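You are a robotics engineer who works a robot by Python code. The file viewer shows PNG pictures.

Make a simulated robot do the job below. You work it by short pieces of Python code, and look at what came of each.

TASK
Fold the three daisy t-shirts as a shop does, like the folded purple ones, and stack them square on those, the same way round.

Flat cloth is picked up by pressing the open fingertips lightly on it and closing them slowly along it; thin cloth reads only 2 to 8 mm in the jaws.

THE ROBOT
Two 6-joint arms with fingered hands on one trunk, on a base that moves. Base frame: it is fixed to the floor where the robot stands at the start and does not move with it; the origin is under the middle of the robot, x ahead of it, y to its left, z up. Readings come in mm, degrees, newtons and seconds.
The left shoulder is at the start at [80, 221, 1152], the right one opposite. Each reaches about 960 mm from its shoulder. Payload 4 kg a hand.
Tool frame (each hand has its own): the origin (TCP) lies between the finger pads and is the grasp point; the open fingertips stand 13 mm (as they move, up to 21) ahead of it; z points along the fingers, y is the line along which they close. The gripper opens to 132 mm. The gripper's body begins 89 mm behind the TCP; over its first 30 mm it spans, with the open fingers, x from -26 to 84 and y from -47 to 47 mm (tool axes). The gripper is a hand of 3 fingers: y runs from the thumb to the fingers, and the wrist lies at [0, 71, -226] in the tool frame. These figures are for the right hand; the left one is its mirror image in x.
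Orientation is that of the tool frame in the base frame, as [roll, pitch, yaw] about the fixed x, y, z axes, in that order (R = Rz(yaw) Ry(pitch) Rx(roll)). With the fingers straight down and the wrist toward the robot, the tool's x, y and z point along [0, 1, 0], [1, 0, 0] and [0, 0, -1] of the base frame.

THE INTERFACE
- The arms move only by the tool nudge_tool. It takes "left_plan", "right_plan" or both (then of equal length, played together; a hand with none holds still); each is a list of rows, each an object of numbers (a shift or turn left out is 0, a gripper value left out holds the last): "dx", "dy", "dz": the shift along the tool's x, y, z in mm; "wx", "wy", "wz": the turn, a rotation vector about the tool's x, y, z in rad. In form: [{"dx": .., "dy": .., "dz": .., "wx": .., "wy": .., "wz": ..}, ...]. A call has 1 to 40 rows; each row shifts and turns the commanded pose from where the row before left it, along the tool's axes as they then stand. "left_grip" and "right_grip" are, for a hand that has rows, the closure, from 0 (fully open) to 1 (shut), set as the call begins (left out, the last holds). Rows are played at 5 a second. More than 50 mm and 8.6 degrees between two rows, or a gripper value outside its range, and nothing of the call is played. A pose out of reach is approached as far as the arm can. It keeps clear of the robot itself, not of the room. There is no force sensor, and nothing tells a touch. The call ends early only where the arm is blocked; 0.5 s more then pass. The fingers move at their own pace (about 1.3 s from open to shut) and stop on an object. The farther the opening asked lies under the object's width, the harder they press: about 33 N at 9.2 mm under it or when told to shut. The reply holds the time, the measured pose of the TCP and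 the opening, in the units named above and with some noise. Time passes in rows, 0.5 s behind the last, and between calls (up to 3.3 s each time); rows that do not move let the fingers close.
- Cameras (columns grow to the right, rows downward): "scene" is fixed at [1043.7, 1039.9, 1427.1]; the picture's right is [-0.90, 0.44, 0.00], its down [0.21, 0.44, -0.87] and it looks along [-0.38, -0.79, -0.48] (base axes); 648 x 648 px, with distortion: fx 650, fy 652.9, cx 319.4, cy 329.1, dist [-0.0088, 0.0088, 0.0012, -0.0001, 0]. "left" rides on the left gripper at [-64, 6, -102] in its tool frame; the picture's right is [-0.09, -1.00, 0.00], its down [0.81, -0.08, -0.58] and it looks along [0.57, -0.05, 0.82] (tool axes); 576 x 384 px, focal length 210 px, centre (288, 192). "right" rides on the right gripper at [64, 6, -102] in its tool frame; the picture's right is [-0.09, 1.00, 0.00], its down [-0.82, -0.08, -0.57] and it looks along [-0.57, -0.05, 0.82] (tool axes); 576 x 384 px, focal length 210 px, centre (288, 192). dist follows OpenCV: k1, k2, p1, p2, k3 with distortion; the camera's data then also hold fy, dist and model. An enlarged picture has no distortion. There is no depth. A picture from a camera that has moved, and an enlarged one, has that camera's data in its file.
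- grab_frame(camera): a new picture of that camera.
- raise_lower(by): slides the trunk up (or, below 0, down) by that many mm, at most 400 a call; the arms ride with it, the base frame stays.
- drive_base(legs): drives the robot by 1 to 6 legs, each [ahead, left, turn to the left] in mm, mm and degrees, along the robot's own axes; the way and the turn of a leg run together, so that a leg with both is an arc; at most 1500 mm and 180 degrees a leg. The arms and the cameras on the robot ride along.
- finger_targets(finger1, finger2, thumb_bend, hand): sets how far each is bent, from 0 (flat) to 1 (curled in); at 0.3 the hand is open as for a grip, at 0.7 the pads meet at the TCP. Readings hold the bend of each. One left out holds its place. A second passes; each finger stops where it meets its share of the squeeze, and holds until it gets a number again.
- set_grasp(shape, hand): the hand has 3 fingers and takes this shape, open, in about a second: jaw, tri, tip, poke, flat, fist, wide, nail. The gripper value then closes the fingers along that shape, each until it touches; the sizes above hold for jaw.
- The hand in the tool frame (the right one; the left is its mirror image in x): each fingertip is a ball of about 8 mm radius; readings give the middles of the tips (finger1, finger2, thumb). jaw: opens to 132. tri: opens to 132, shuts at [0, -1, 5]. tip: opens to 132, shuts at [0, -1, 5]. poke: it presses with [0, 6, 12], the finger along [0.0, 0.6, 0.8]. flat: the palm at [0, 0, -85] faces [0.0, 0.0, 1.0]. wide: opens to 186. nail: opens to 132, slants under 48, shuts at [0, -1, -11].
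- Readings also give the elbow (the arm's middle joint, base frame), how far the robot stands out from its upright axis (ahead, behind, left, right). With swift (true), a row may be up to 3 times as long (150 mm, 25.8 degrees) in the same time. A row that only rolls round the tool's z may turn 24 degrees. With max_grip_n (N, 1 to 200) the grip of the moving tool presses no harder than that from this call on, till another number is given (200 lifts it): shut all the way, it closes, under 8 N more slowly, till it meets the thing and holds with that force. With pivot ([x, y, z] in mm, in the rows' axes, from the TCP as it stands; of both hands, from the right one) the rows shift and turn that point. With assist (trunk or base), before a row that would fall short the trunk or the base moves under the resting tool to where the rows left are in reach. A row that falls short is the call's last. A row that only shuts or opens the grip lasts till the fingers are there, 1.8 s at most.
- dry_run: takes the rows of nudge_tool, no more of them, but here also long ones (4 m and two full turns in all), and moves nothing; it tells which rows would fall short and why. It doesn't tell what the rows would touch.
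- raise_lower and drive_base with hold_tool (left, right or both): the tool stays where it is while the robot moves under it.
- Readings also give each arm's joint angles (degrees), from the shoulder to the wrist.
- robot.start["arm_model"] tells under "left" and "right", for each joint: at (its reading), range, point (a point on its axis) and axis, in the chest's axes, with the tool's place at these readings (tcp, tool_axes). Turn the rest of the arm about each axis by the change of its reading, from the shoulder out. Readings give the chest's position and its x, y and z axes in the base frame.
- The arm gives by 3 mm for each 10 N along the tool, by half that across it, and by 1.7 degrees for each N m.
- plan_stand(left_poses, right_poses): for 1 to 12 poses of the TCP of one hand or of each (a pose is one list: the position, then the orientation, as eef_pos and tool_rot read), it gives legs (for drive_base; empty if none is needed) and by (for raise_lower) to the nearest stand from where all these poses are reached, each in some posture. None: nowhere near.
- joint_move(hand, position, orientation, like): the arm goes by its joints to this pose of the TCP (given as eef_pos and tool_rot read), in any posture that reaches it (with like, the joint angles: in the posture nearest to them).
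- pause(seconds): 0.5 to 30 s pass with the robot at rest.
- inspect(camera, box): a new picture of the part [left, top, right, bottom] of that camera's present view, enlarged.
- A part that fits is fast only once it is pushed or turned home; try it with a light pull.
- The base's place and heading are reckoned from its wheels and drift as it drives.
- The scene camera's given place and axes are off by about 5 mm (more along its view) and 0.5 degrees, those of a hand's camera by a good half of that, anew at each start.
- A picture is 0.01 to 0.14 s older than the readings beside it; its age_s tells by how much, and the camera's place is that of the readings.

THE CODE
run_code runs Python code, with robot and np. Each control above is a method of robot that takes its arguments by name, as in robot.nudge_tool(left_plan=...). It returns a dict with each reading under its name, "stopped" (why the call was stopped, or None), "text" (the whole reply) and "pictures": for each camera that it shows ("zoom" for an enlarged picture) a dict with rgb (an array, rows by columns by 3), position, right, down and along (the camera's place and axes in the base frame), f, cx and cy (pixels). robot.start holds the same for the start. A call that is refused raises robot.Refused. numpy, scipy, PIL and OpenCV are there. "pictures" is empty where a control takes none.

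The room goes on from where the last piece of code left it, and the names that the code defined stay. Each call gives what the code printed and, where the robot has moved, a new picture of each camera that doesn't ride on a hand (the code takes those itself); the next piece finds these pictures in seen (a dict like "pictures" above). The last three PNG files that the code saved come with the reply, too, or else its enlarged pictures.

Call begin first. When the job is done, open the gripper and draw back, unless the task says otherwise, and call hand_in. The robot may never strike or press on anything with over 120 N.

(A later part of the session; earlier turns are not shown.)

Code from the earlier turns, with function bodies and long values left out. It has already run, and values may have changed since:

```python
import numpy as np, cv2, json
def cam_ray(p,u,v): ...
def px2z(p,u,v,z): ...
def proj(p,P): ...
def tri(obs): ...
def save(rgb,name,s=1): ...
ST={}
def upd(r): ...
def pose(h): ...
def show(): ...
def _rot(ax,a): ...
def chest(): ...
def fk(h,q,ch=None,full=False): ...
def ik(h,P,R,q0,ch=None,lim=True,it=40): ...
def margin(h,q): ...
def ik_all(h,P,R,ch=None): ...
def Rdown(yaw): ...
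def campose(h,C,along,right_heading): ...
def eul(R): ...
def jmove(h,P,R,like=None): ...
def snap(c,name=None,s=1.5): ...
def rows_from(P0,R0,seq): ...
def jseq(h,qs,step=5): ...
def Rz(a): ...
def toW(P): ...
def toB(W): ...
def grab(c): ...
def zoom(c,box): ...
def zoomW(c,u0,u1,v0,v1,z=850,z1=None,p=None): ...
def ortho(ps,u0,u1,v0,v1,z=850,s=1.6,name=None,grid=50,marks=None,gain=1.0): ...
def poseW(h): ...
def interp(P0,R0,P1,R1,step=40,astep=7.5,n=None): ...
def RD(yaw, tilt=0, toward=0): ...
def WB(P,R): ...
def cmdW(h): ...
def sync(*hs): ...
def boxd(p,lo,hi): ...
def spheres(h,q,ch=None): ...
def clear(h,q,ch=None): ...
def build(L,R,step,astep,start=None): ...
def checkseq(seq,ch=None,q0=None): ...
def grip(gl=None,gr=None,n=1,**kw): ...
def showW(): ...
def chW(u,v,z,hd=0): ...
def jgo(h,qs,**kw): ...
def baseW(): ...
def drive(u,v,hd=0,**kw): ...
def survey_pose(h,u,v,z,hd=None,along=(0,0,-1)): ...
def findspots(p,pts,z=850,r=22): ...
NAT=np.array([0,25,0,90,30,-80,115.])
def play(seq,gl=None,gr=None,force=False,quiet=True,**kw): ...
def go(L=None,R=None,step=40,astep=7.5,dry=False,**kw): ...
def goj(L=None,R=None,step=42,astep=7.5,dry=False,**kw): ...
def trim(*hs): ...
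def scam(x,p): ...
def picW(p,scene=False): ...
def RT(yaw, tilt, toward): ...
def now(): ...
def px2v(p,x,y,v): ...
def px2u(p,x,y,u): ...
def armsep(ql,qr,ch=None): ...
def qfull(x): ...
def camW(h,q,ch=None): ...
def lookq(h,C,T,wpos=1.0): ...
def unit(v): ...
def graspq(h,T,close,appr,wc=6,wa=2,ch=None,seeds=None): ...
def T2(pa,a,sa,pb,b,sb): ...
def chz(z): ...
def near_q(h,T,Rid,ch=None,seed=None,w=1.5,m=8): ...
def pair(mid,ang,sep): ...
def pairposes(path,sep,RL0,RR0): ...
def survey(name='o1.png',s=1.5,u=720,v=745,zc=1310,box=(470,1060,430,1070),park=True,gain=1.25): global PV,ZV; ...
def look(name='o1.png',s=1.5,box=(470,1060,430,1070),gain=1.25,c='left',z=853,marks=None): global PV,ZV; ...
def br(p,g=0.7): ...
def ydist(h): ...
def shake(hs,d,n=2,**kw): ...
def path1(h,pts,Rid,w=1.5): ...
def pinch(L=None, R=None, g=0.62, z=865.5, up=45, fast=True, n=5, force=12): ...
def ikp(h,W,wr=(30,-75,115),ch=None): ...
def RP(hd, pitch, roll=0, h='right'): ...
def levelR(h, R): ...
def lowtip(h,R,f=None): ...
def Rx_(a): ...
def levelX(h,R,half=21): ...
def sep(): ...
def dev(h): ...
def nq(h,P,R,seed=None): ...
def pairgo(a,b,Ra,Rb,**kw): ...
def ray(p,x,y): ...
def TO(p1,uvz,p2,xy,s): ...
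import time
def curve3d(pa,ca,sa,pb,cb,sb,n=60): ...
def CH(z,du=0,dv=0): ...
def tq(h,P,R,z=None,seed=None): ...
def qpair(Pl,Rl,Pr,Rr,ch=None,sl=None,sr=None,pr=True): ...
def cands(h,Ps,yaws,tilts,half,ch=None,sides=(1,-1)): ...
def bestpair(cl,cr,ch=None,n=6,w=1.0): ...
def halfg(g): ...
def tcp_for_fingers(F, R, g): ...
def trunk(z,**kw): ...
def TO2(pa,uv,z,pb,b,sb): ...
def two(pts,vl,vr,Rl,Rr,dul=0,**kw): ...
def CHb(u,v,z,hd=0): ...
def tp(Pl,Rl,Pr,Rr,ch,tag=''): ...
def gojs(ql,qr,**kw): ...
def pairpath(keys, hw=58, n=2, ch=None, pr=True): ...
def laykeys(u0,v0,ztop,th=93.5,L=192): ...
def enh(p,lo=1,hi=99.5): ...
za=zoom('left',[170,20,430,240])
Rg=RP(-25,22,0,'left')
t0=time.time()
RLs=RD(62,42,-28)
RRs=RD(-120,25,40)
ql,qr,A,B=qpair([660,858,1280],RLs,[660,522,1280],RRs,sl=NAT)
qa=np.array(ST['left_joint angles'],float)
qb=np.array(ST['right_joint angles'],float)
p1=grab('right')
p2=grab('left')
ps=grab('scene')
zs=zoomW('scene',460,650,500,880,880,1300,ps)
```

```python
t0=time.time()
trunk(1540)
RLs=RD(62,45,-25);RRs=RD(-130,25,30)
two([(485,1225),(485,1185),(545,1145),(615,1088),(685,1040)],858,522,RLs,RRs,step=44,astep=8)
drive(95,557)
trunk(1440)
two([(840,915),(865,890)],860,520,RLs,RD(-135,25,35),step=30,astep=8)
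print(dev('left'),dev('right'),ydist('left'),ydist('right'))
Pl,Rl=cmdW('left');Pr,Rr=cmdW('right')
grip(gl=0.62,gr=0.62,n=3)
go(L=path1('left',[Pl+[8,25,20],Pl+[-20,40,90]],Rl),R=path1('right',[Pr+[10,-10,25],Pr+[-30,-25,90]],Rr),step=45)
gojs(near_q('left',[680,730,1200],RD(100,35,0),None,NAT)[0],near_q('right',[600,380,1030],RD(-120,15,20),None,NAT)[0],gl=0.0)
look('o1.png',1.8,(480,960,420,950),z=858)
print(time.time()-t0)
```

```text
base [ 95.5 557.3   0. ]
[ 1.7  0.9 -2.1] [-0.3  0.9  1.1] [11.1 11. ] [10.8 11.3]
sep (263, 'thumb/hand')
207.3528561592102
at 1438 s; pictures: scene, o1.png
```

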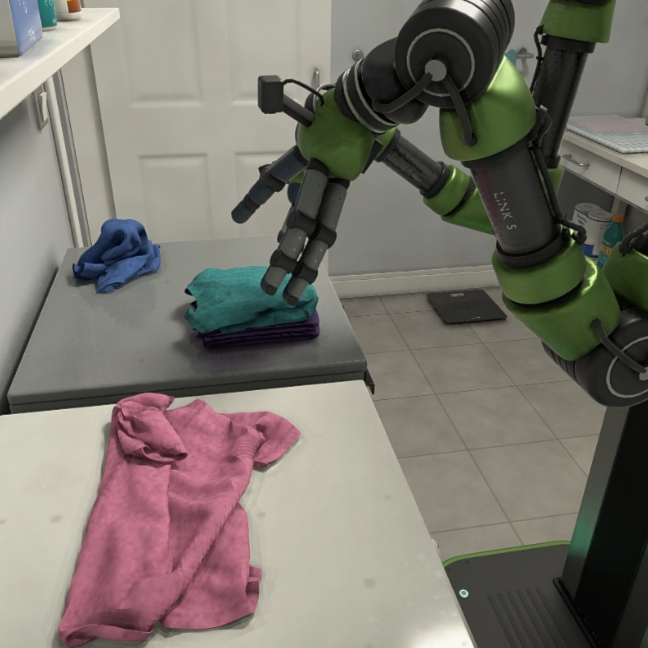

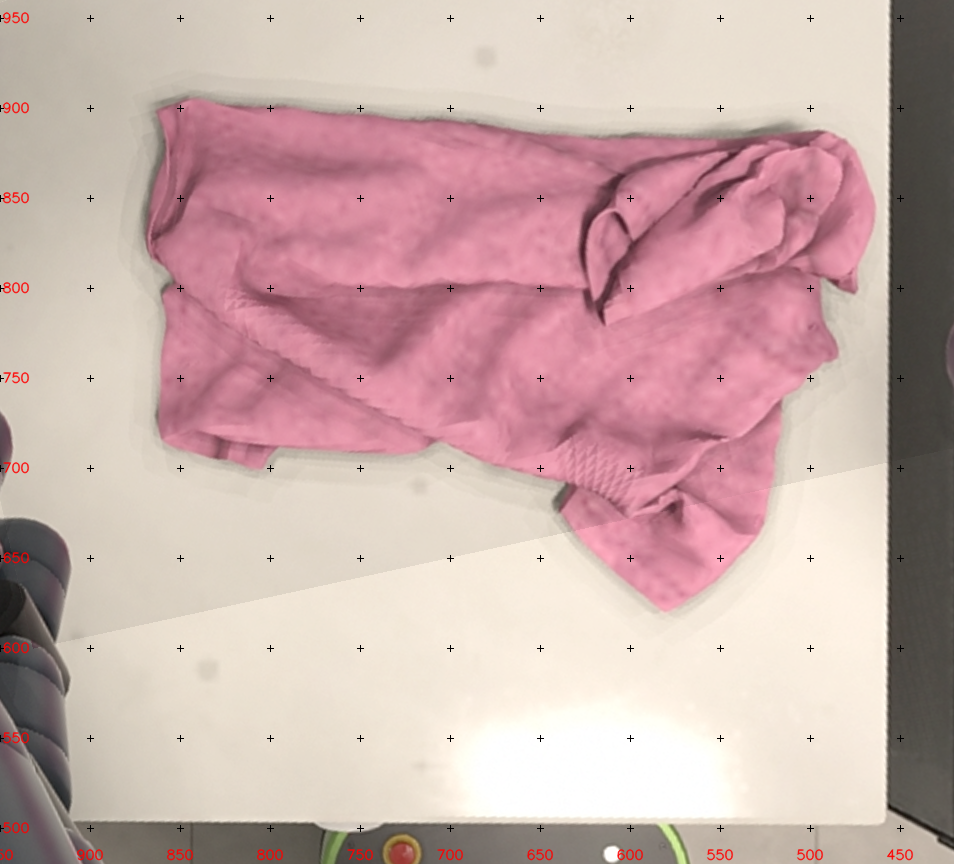

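```python
z1=zoomW('left',690,910,720,880,860,None,PV); ortho([dict(z1,rgb=enh(z1))],680,920,700,890,862,4,'a.png',grid=20)
z2=zoomW('left',610,900,450,650,860,None,PV); ortho([dict(z2,rgb=enh(z2))],610,900,440,660,865,3.4,'b.png',grid=20)
ps=grab('scene'); zs=zoomW('scene',680,910,700,880,850,890,ps); save(enh(zs),'c.png',1.5)
```

```text
at 1438 s; pictures: a.png, b.png, c.png
```

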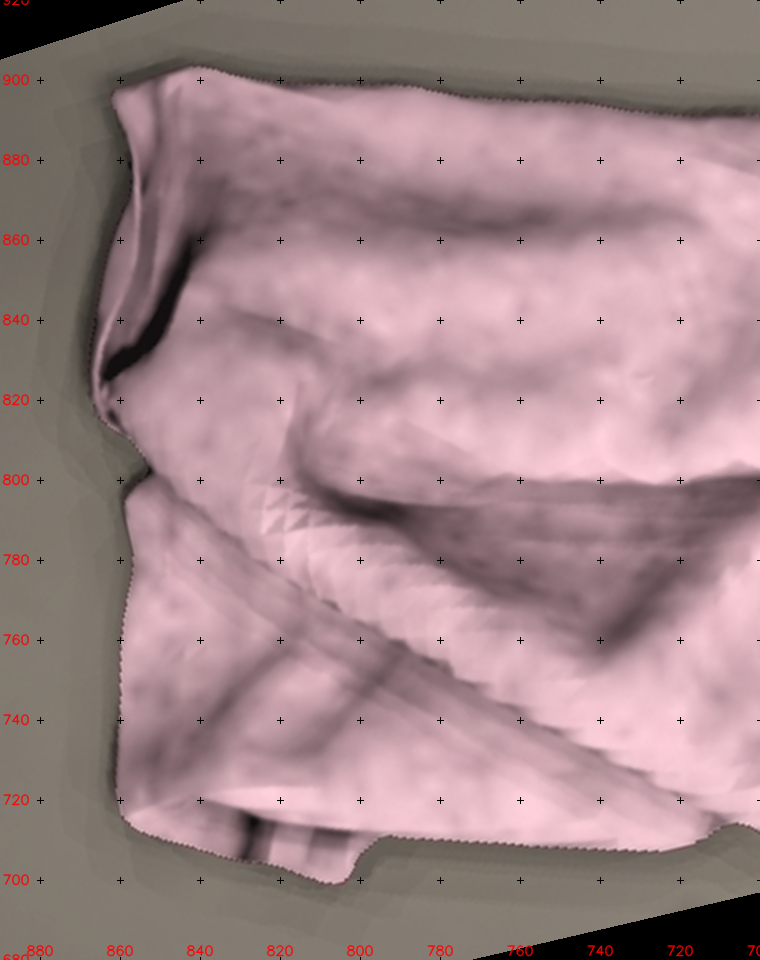

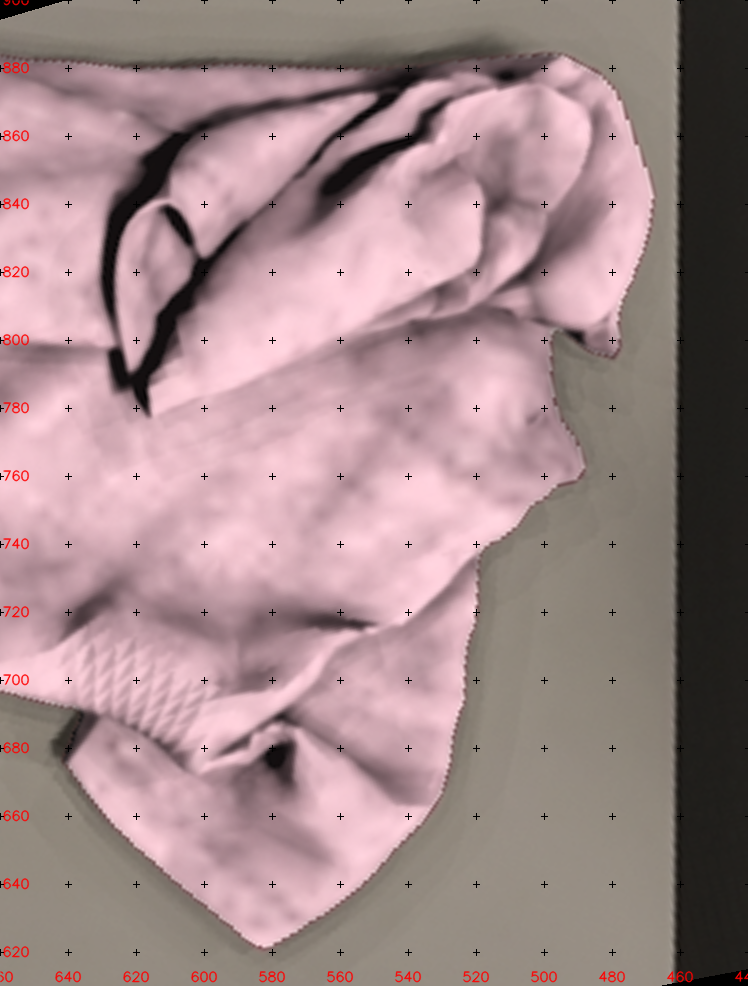

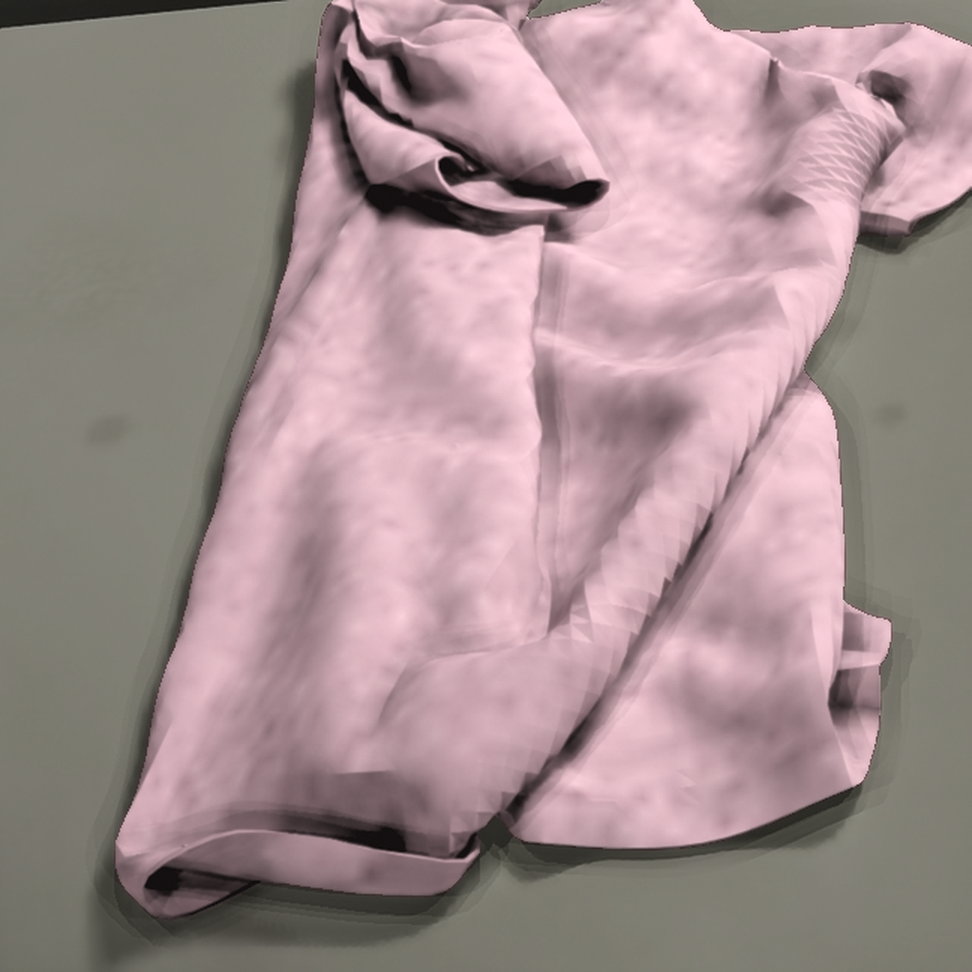

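```python
t0=time.time()
trunk(1400)
Rl=RD(168,6,-12);Rr=RD(-152,6,28)
print(tq('left',[880,840,866],Rl),tq('right',[866,503,868],Rr))
pinch(L=(880,840,Rl,866),R=(866,503,Rr,870),g=0.76,up=55,n=6,force=18)
two([(850,930),(790,1010),(730,1080)],843,500,RD(168,10,0),RD(-155,10,20),dul=8,step=48)
drive(-10,557)
trunk(1560)
print(dev('left'),dev('right'),ydist('left'),ydist('right'));showW()
ps=grab('scene'); zs=zoomW('scene',540,720,480,880,860,1260,ps); save(br(zs,1.3),'c.png',1.4)
p1=grab('right'); z1=zoom('right',[190,40,420,260]); save(enh(z1),'a.png',1.6)
print(time.time()-t0)
```

```text
[  8  42  44  22 -44 150] e0 a1 (46, 'fing/tops') [-11  43  43  19 -43 153] e0 a1 (48, 'fing/tops')
left [879.4 837.5 866. ] [14.7 13.9] 0.3
right [868.4 502.6 868.4] [11.4 12.2] 0.0
base [ -8.8 557.9  -0.1]
[0. 0. 0.] [0. 0. 0.] [13.2 10.9] [11.5 12.3]
left [ 630.1  842.7 1235.6] cmd [ 630.1  842.7 1235.6] yaw 167 z [ 17.  -0. -98.] gap 0.3 q [ 10.  24. 111.  16. -87. 163.]
right [ 623.6  501.4 1237.7] cmd [ 623.6  501.4 1237.7] yaw -147 z [ 20.   4. -98.] gap 0.0 q [-14.  25. 110.  12. -84. 164.]
t 1454.4 base [ -8.9 557.9] -0.1 chest z 1558.7
160.8043131828308
at 1455 s; pictures: scene, c.png, a.png
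```

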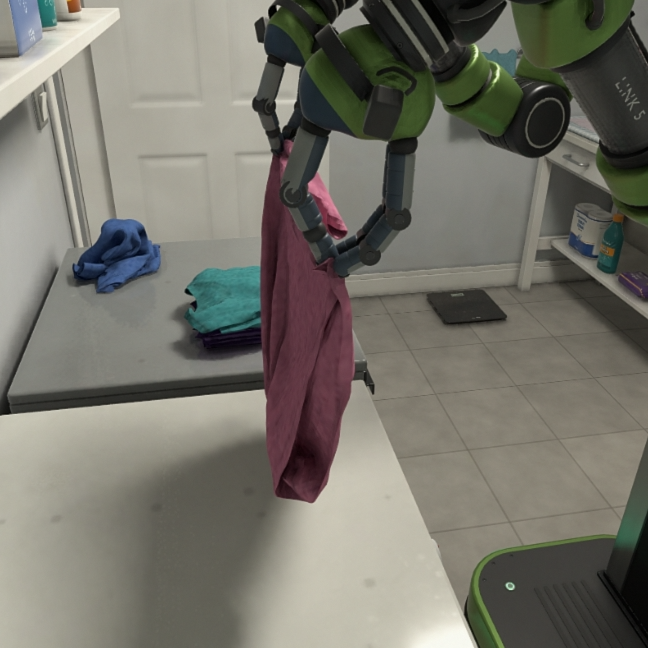

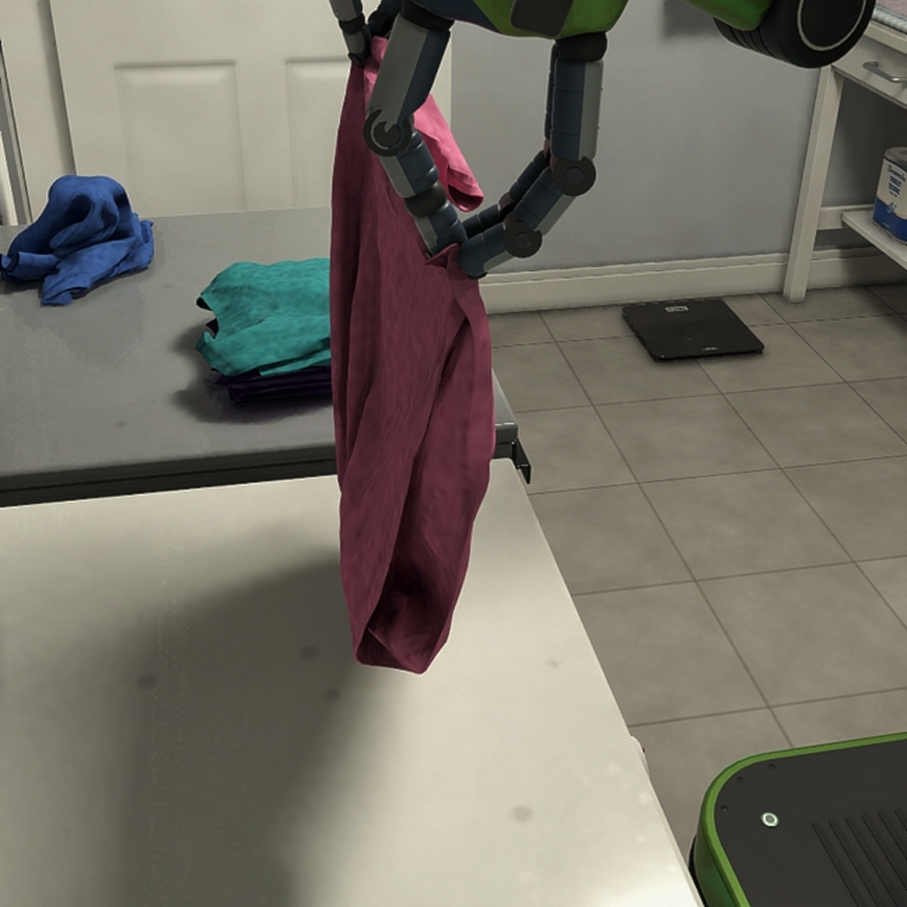

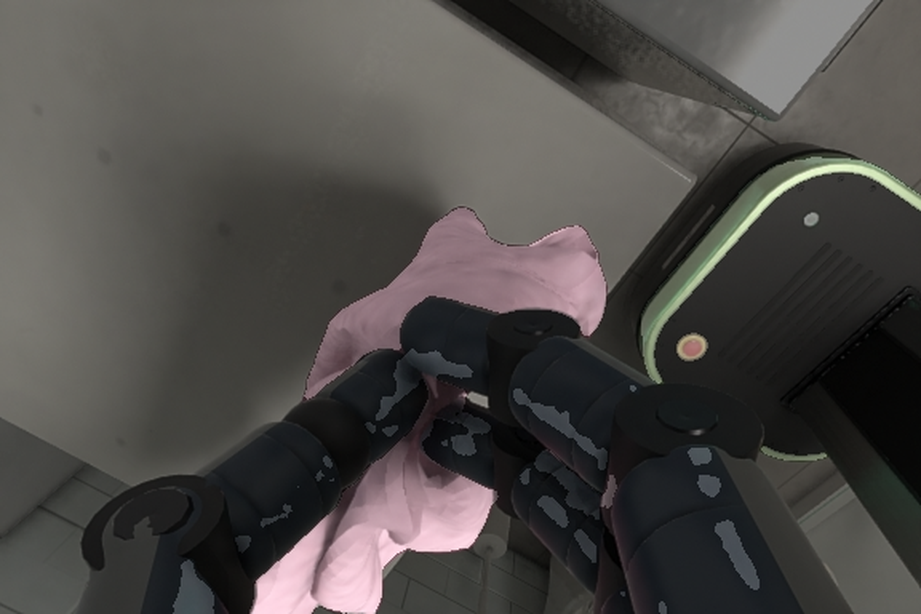

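```python
t0=time.time()
two([(625,1225)],846,497,RD(168,18,0),RD(-150,18,20),dul=4)
print(dev('left'),dev('right'))
shake(['left','right'],(0,0,90),3)
print(dev('left'),dev('right'),ydist('left'),ydist('right'))
ps=grab('scene'); zs=zoomW('scene',540,720,480,880,860,1260,ps); save(br(zs,1.4),'c.png',1.4)
p2=grab('left'); save(br(p2,1.2),'b.png',1.3)
print(time.time()-t0)
```

```text
[ 0.4 -0.9  2. ] [-0.3 -1.5  2.5]
dev right [ 0.5 -2.8  4.9]
[0.9 0.5 1.9] [ 0.5 -2.8  4.9] [13.2 10.9] [11.5 12.3]
69.84394478797913
at 1460 s; pictures: scene, c.png, b.png
```

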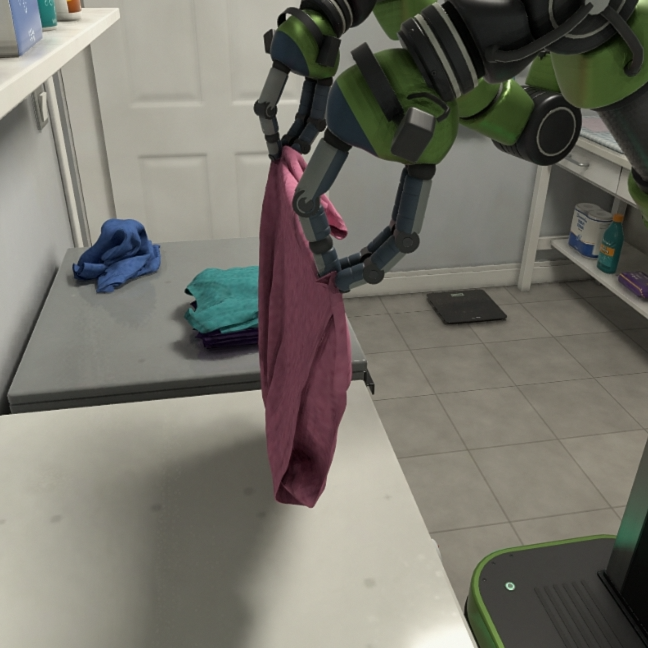

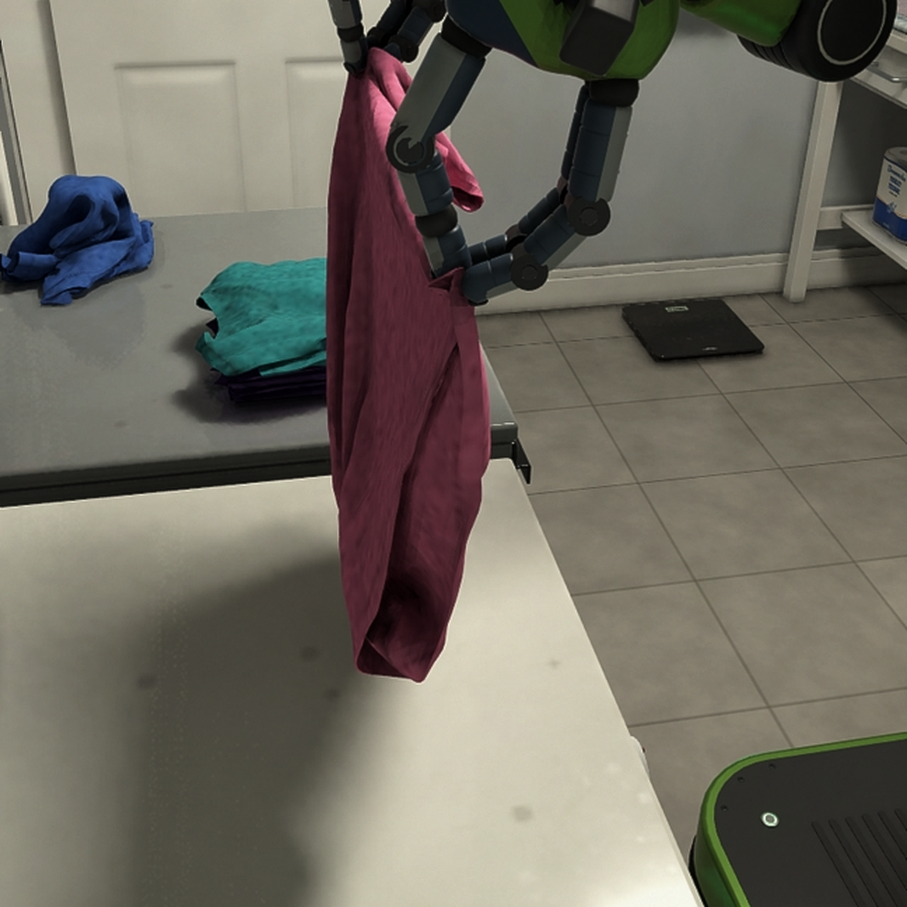

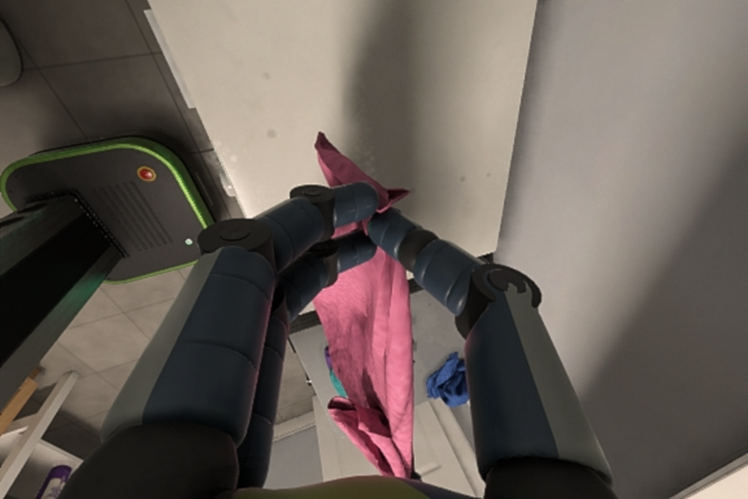

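```python
t0=time.time()
RLs=RD(170,15,-5);RRs=RD(-150,18,25)
trunk(1510)
two([(540,1185),(480,1175),(480,1150),(550,1110),(625,1050),(700,995)],846,498,RLs,RRs,dul=0,step=40,astep=8)
drive(95,557,hold_tool='both')
trunk(1430,hold_tool='both')
two([(780,940),(855,888)],846,498,RLs,RRs,step=36,astep=8)
Pl,Rl=cmdW('left');Pr,Rr=cmdW('right')
grip(gl=0.66,gr=0.66,n=3)
go(L=path1('left',[Pl+[10,5,22],Pl+[-10,15,90]],Rl),R=path1('right',[Pr+[10,-5,25],Pr+[-25,-15,90]],Rr),step=45)
gojs(near_q('left',[680,730,1200],RD(100,35,0),None,NAT)[0],near_q('right',[600,380,1030],RD(-120,15,20),None,NAT)[0],gl=0.0)
look('o1.png',1.8,(480,960,420,950),z=858)
print(time.time()-t0)
```

```text
base [ 92.9 558.2   0. ]
sep (263, 'thumb/hand')
198.87315726280212
at 1479 s; pictures: scene, o1.png
```

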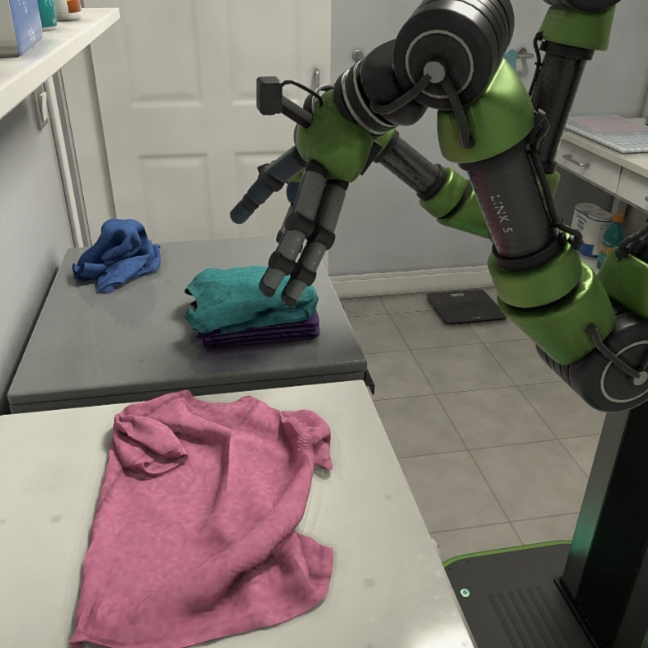

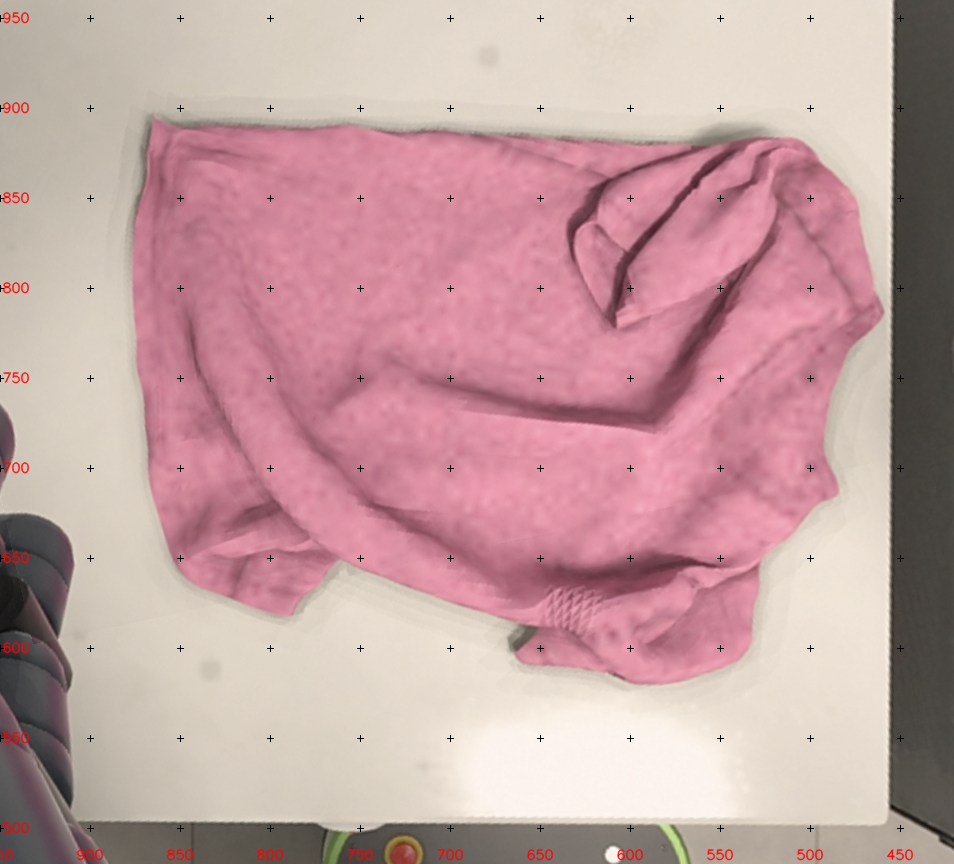

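```python
z2=zoomW('left',570,860,450,620,860,None,PV); ortho([dict(z2,rgb=enh(z2,5,99))],565,860,440,680,865,3.3,'b.png',grid=20)
z1=zoomW('left',600,780,720,880,860,None,PV); ortho([dict(z1,rgb=enh(z1))],590,800,700,890,860,4,'a.png',grid=20)
ps=grab('scene'); zs=zoomW('scene',570,860,460,600,850,890,ps); save(enh(zs),'c.png',1.5)
```

```text
at 1479 s; pictures: b.png, a.png, c.png
```

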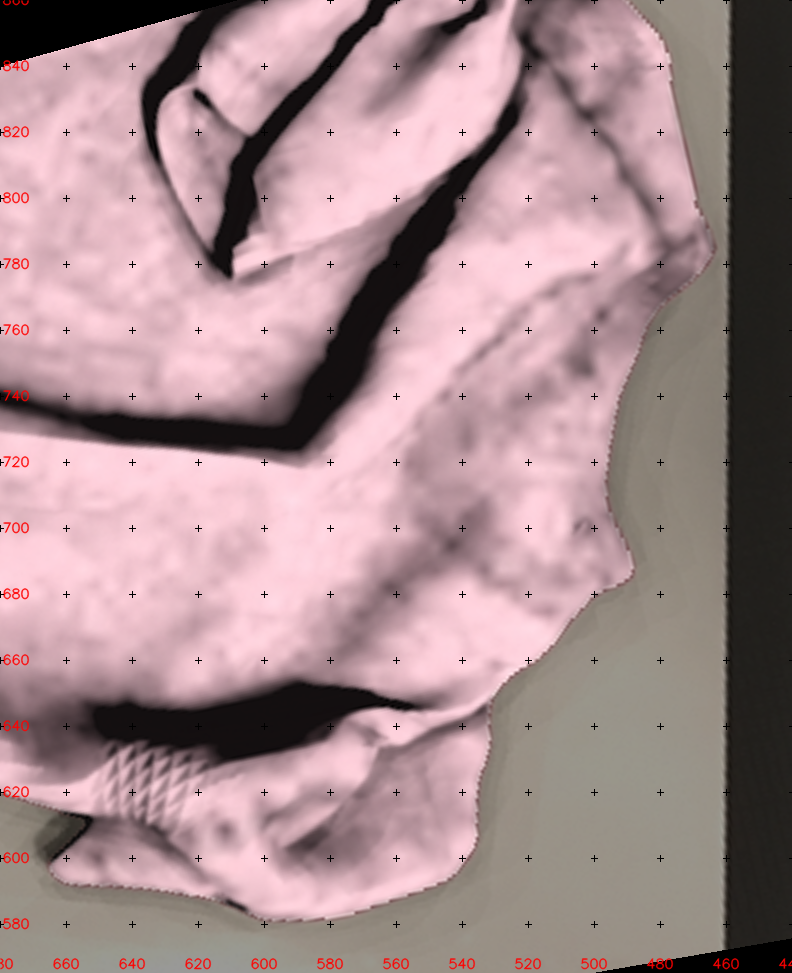

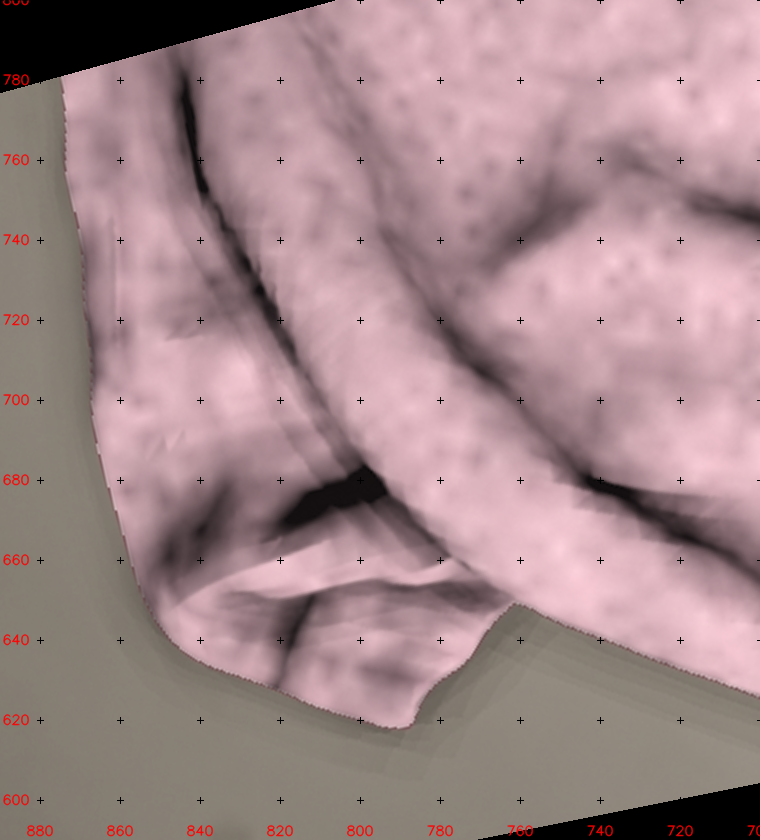

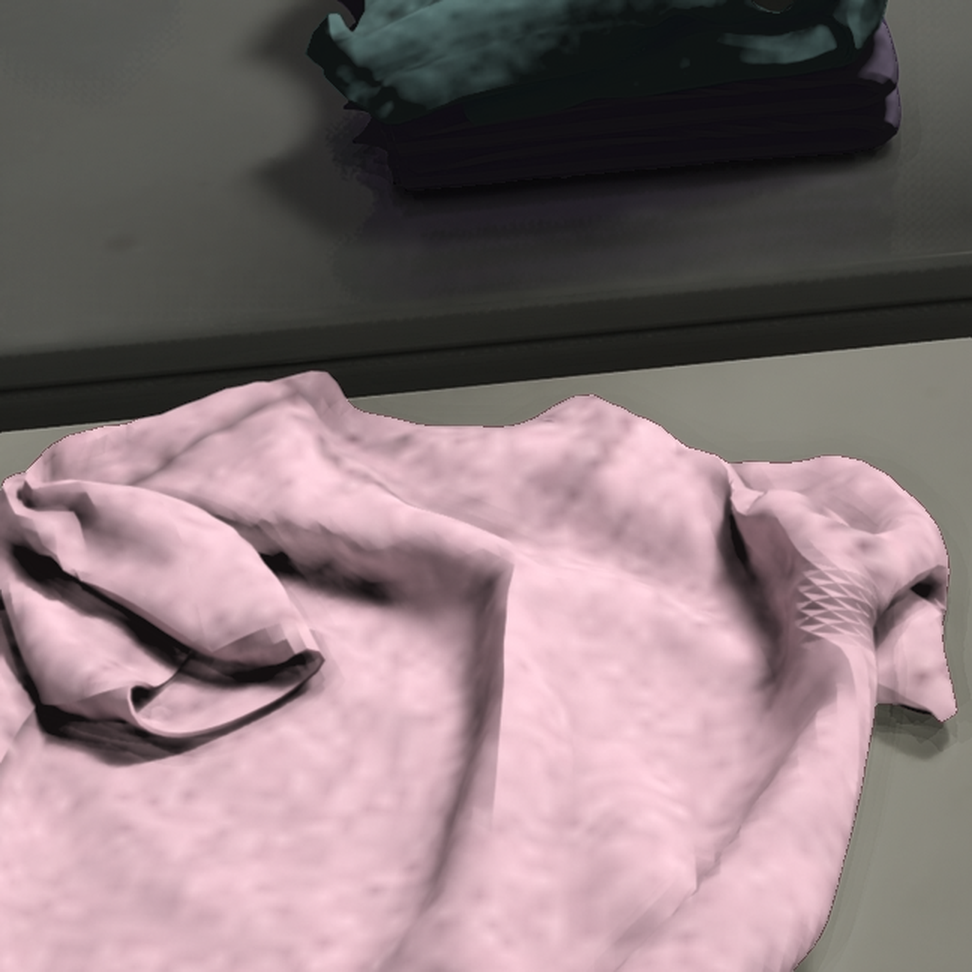

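```python
t0=time.time()
drive(20,557)
Rl=RD(105);Rr=RD(-145)
print(tq('left',[636,795,865],Rl),tq('right',[622,550,866],Rr))
pinch(L=(636,796,Rl,864.8),R=(622,549,Rr,866),g=0.72,up=60,n=6,force=18)
sl=path1('left',[[632,815,900],[635,845,980],[650,865,1090]],[RD(108,5,0),RD(115,12,0),RD(120,18,0)])
sr=path1('right',[[622,545,900],[628,535,980],[650,530,1090]],[RD(-145,5,20),RD(-145,10,20),RD(-145,15,20)])
go(L=sl,R=sr,step=45)
print(dev('left'),dev('right'),ydist('left'),ydist('right'),sep())
trunk(1580)
ps=grab('scene'); zs=zoomW('scene',560,750,480,880,860,1260,ps); save(br(zs,1.4),'c.png',1.4)
p2=grab('left'); save(br(p2,1.2),'b.png',1.3)
p1=grab('right'); save(br(p1,1.2),'a.png',1.3)
print(time.time()-t0)
```

```text
base [ 23.4 553.7   0. ]
[ 10  23  72  40 -90  98] e0 a0 (50, 'fing/tops') [-20  18  79  12 -59 162] e0 a1 (51, 'fing/tops')
left [633.4 796.1 867.2] [14.9 13.6] 0.0
right [621.5 548.2 869.8] [17.8 20.1] 0.0
[-4.   1.5  0.8] [-1.2  0.5 -0.7] [10.1  8.9] [13.3 15.2] 336.0516329375592
120.59369564056396
at 1494 s; pictures: scene, c.png, b.png, a.png
```

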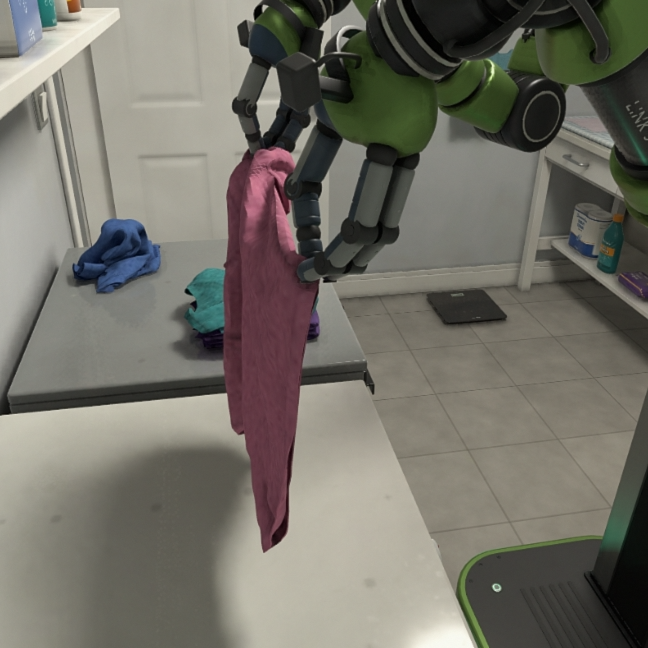

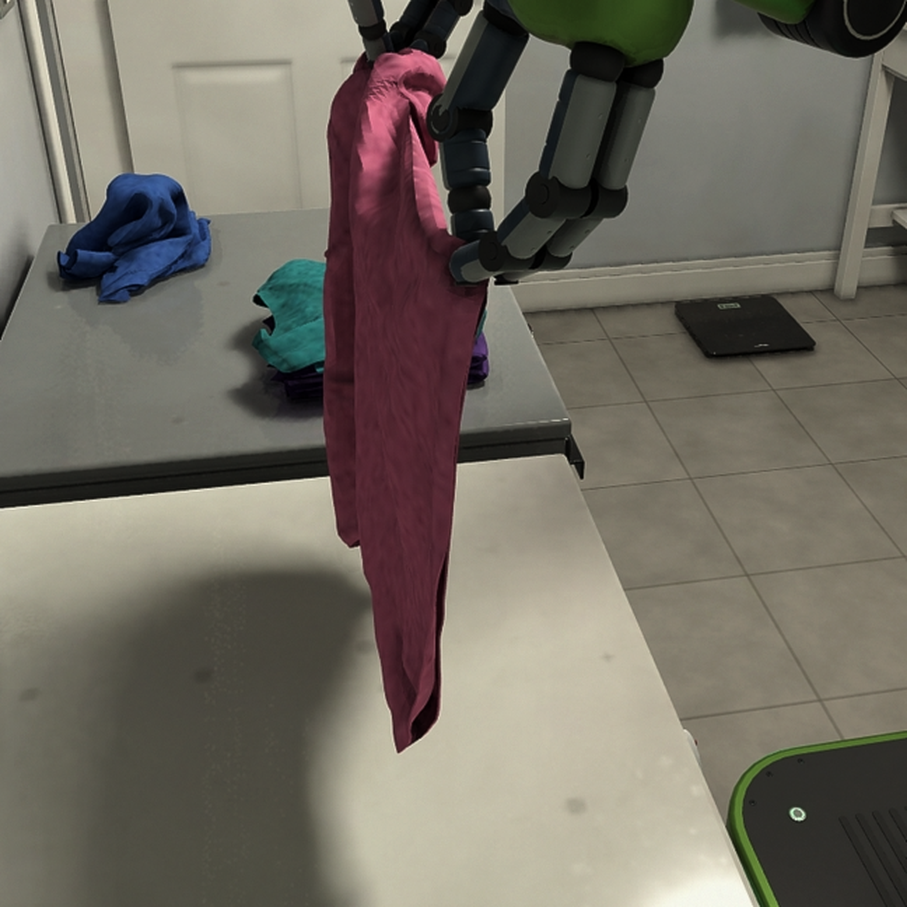

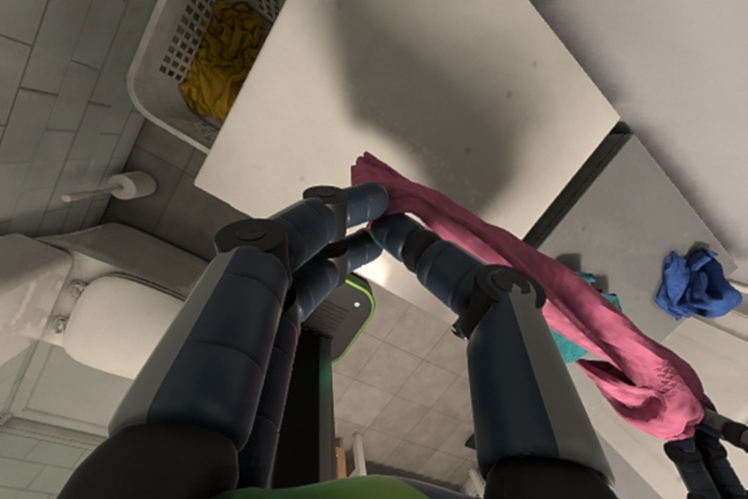

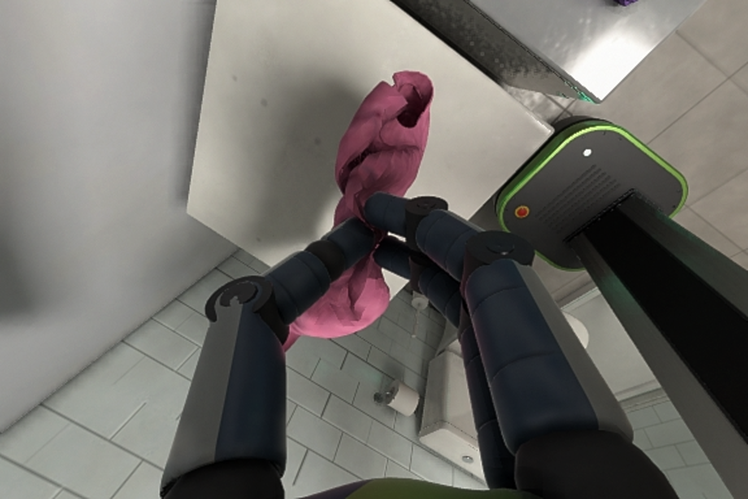

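```python
t0=time.time()
pts=[(740,1240),(805,1232),(800,1205),(742,1160),(662,1085),(582,1010),(505,935)]
tl=[35,48,46,40,30,25,25]
two(pts,865,528,[RD(125,t,0) for t in tl],[RD(-140,t,15) for t in tl],step=42,astep=8)
Pl,Rl=cmdW('left');Pr,Rr=cmdW('right')
ps=grab('scene'); zs=zoomW('scene',500,900,450,900,850,940,ps); save(br(zs,1.3),'c.png',1.4)
ortho([dict(zs,rgb=enh(zs))],480,920,420,930,858,1.9,'a.png')
print(time.time()-t0)
```

```text
59.88883972167969
at 1498 s; pictures: scene, c.png, a.png
```

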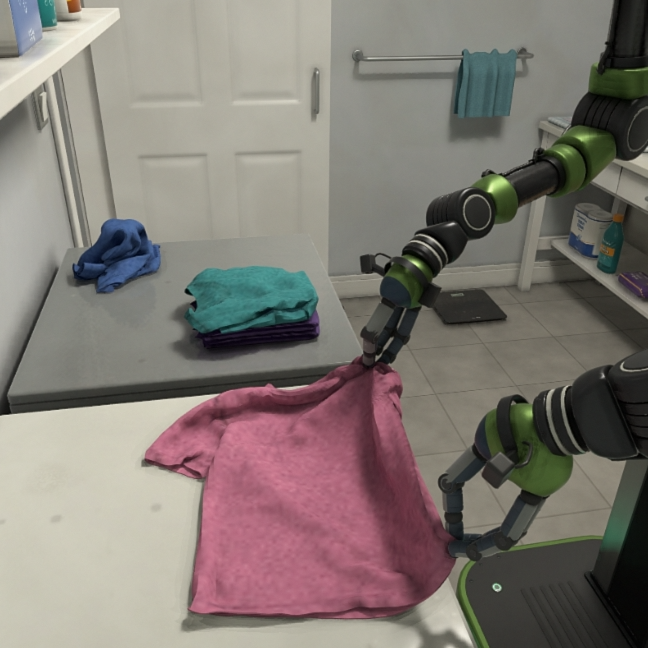

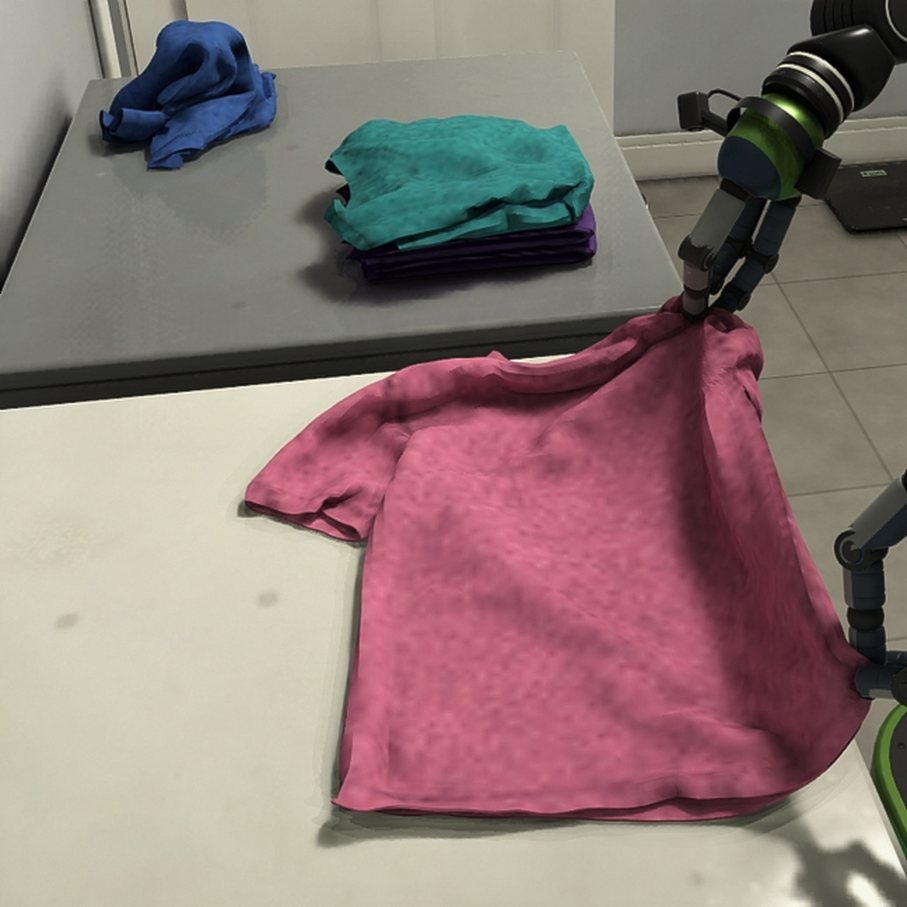

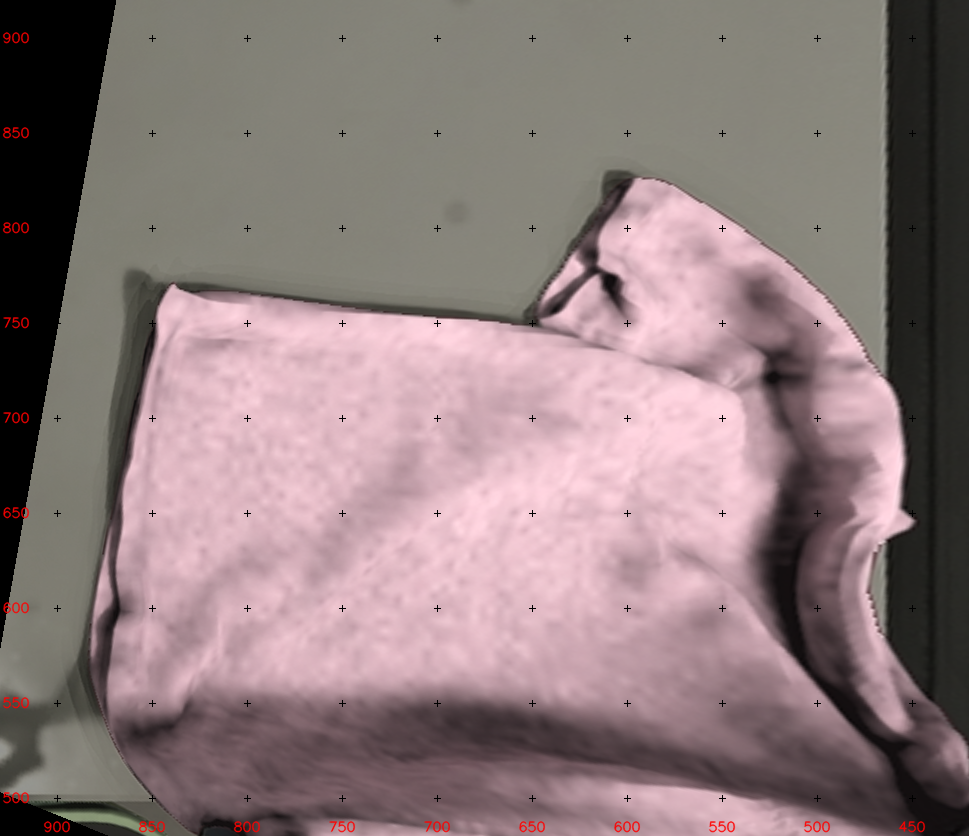

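```python
t0=time.time()
two([(503,890)],865,520,RD(125,25,0),RD(-140,25,15),step=25)
Pl,Rl=cmdW('left');Pr,Rr=cmdW('right')
grip(gl=0.66,gr=0.66,n=3)
go(L=path1('left',[Pl+[0,15,22],Pl+[0,25,90]],Rl),R=path1('right',[Pr+[0,-5,25],Pr+[0,-15,100]],Rr),step=45)
gojs(near_q('left',[660,700,1270],RD(100,35,0),None,NAT)[0],near_q('right',[600,330,1130],RD(-120,15,20),None,NAT)[0],gl=0.0)
trunk(1470)
look('o1.png',2,(480,860,420,900),z=860)
z2=zoomW('left',540,780,440,580,860,None,PV)
ps=grab('scene'); zs=zoomW('scene',560,790,460,560,850,890,ps); save(enh(zs),'c.png',1.5)
save(enh(z2),'b.png',1.6)
print(time.time()-t0)
```

```text
sep (270, 'thumb/hand')
69.24511885643005
at 1508 s; pictures: scene, o1.png, c.png, b.png
```

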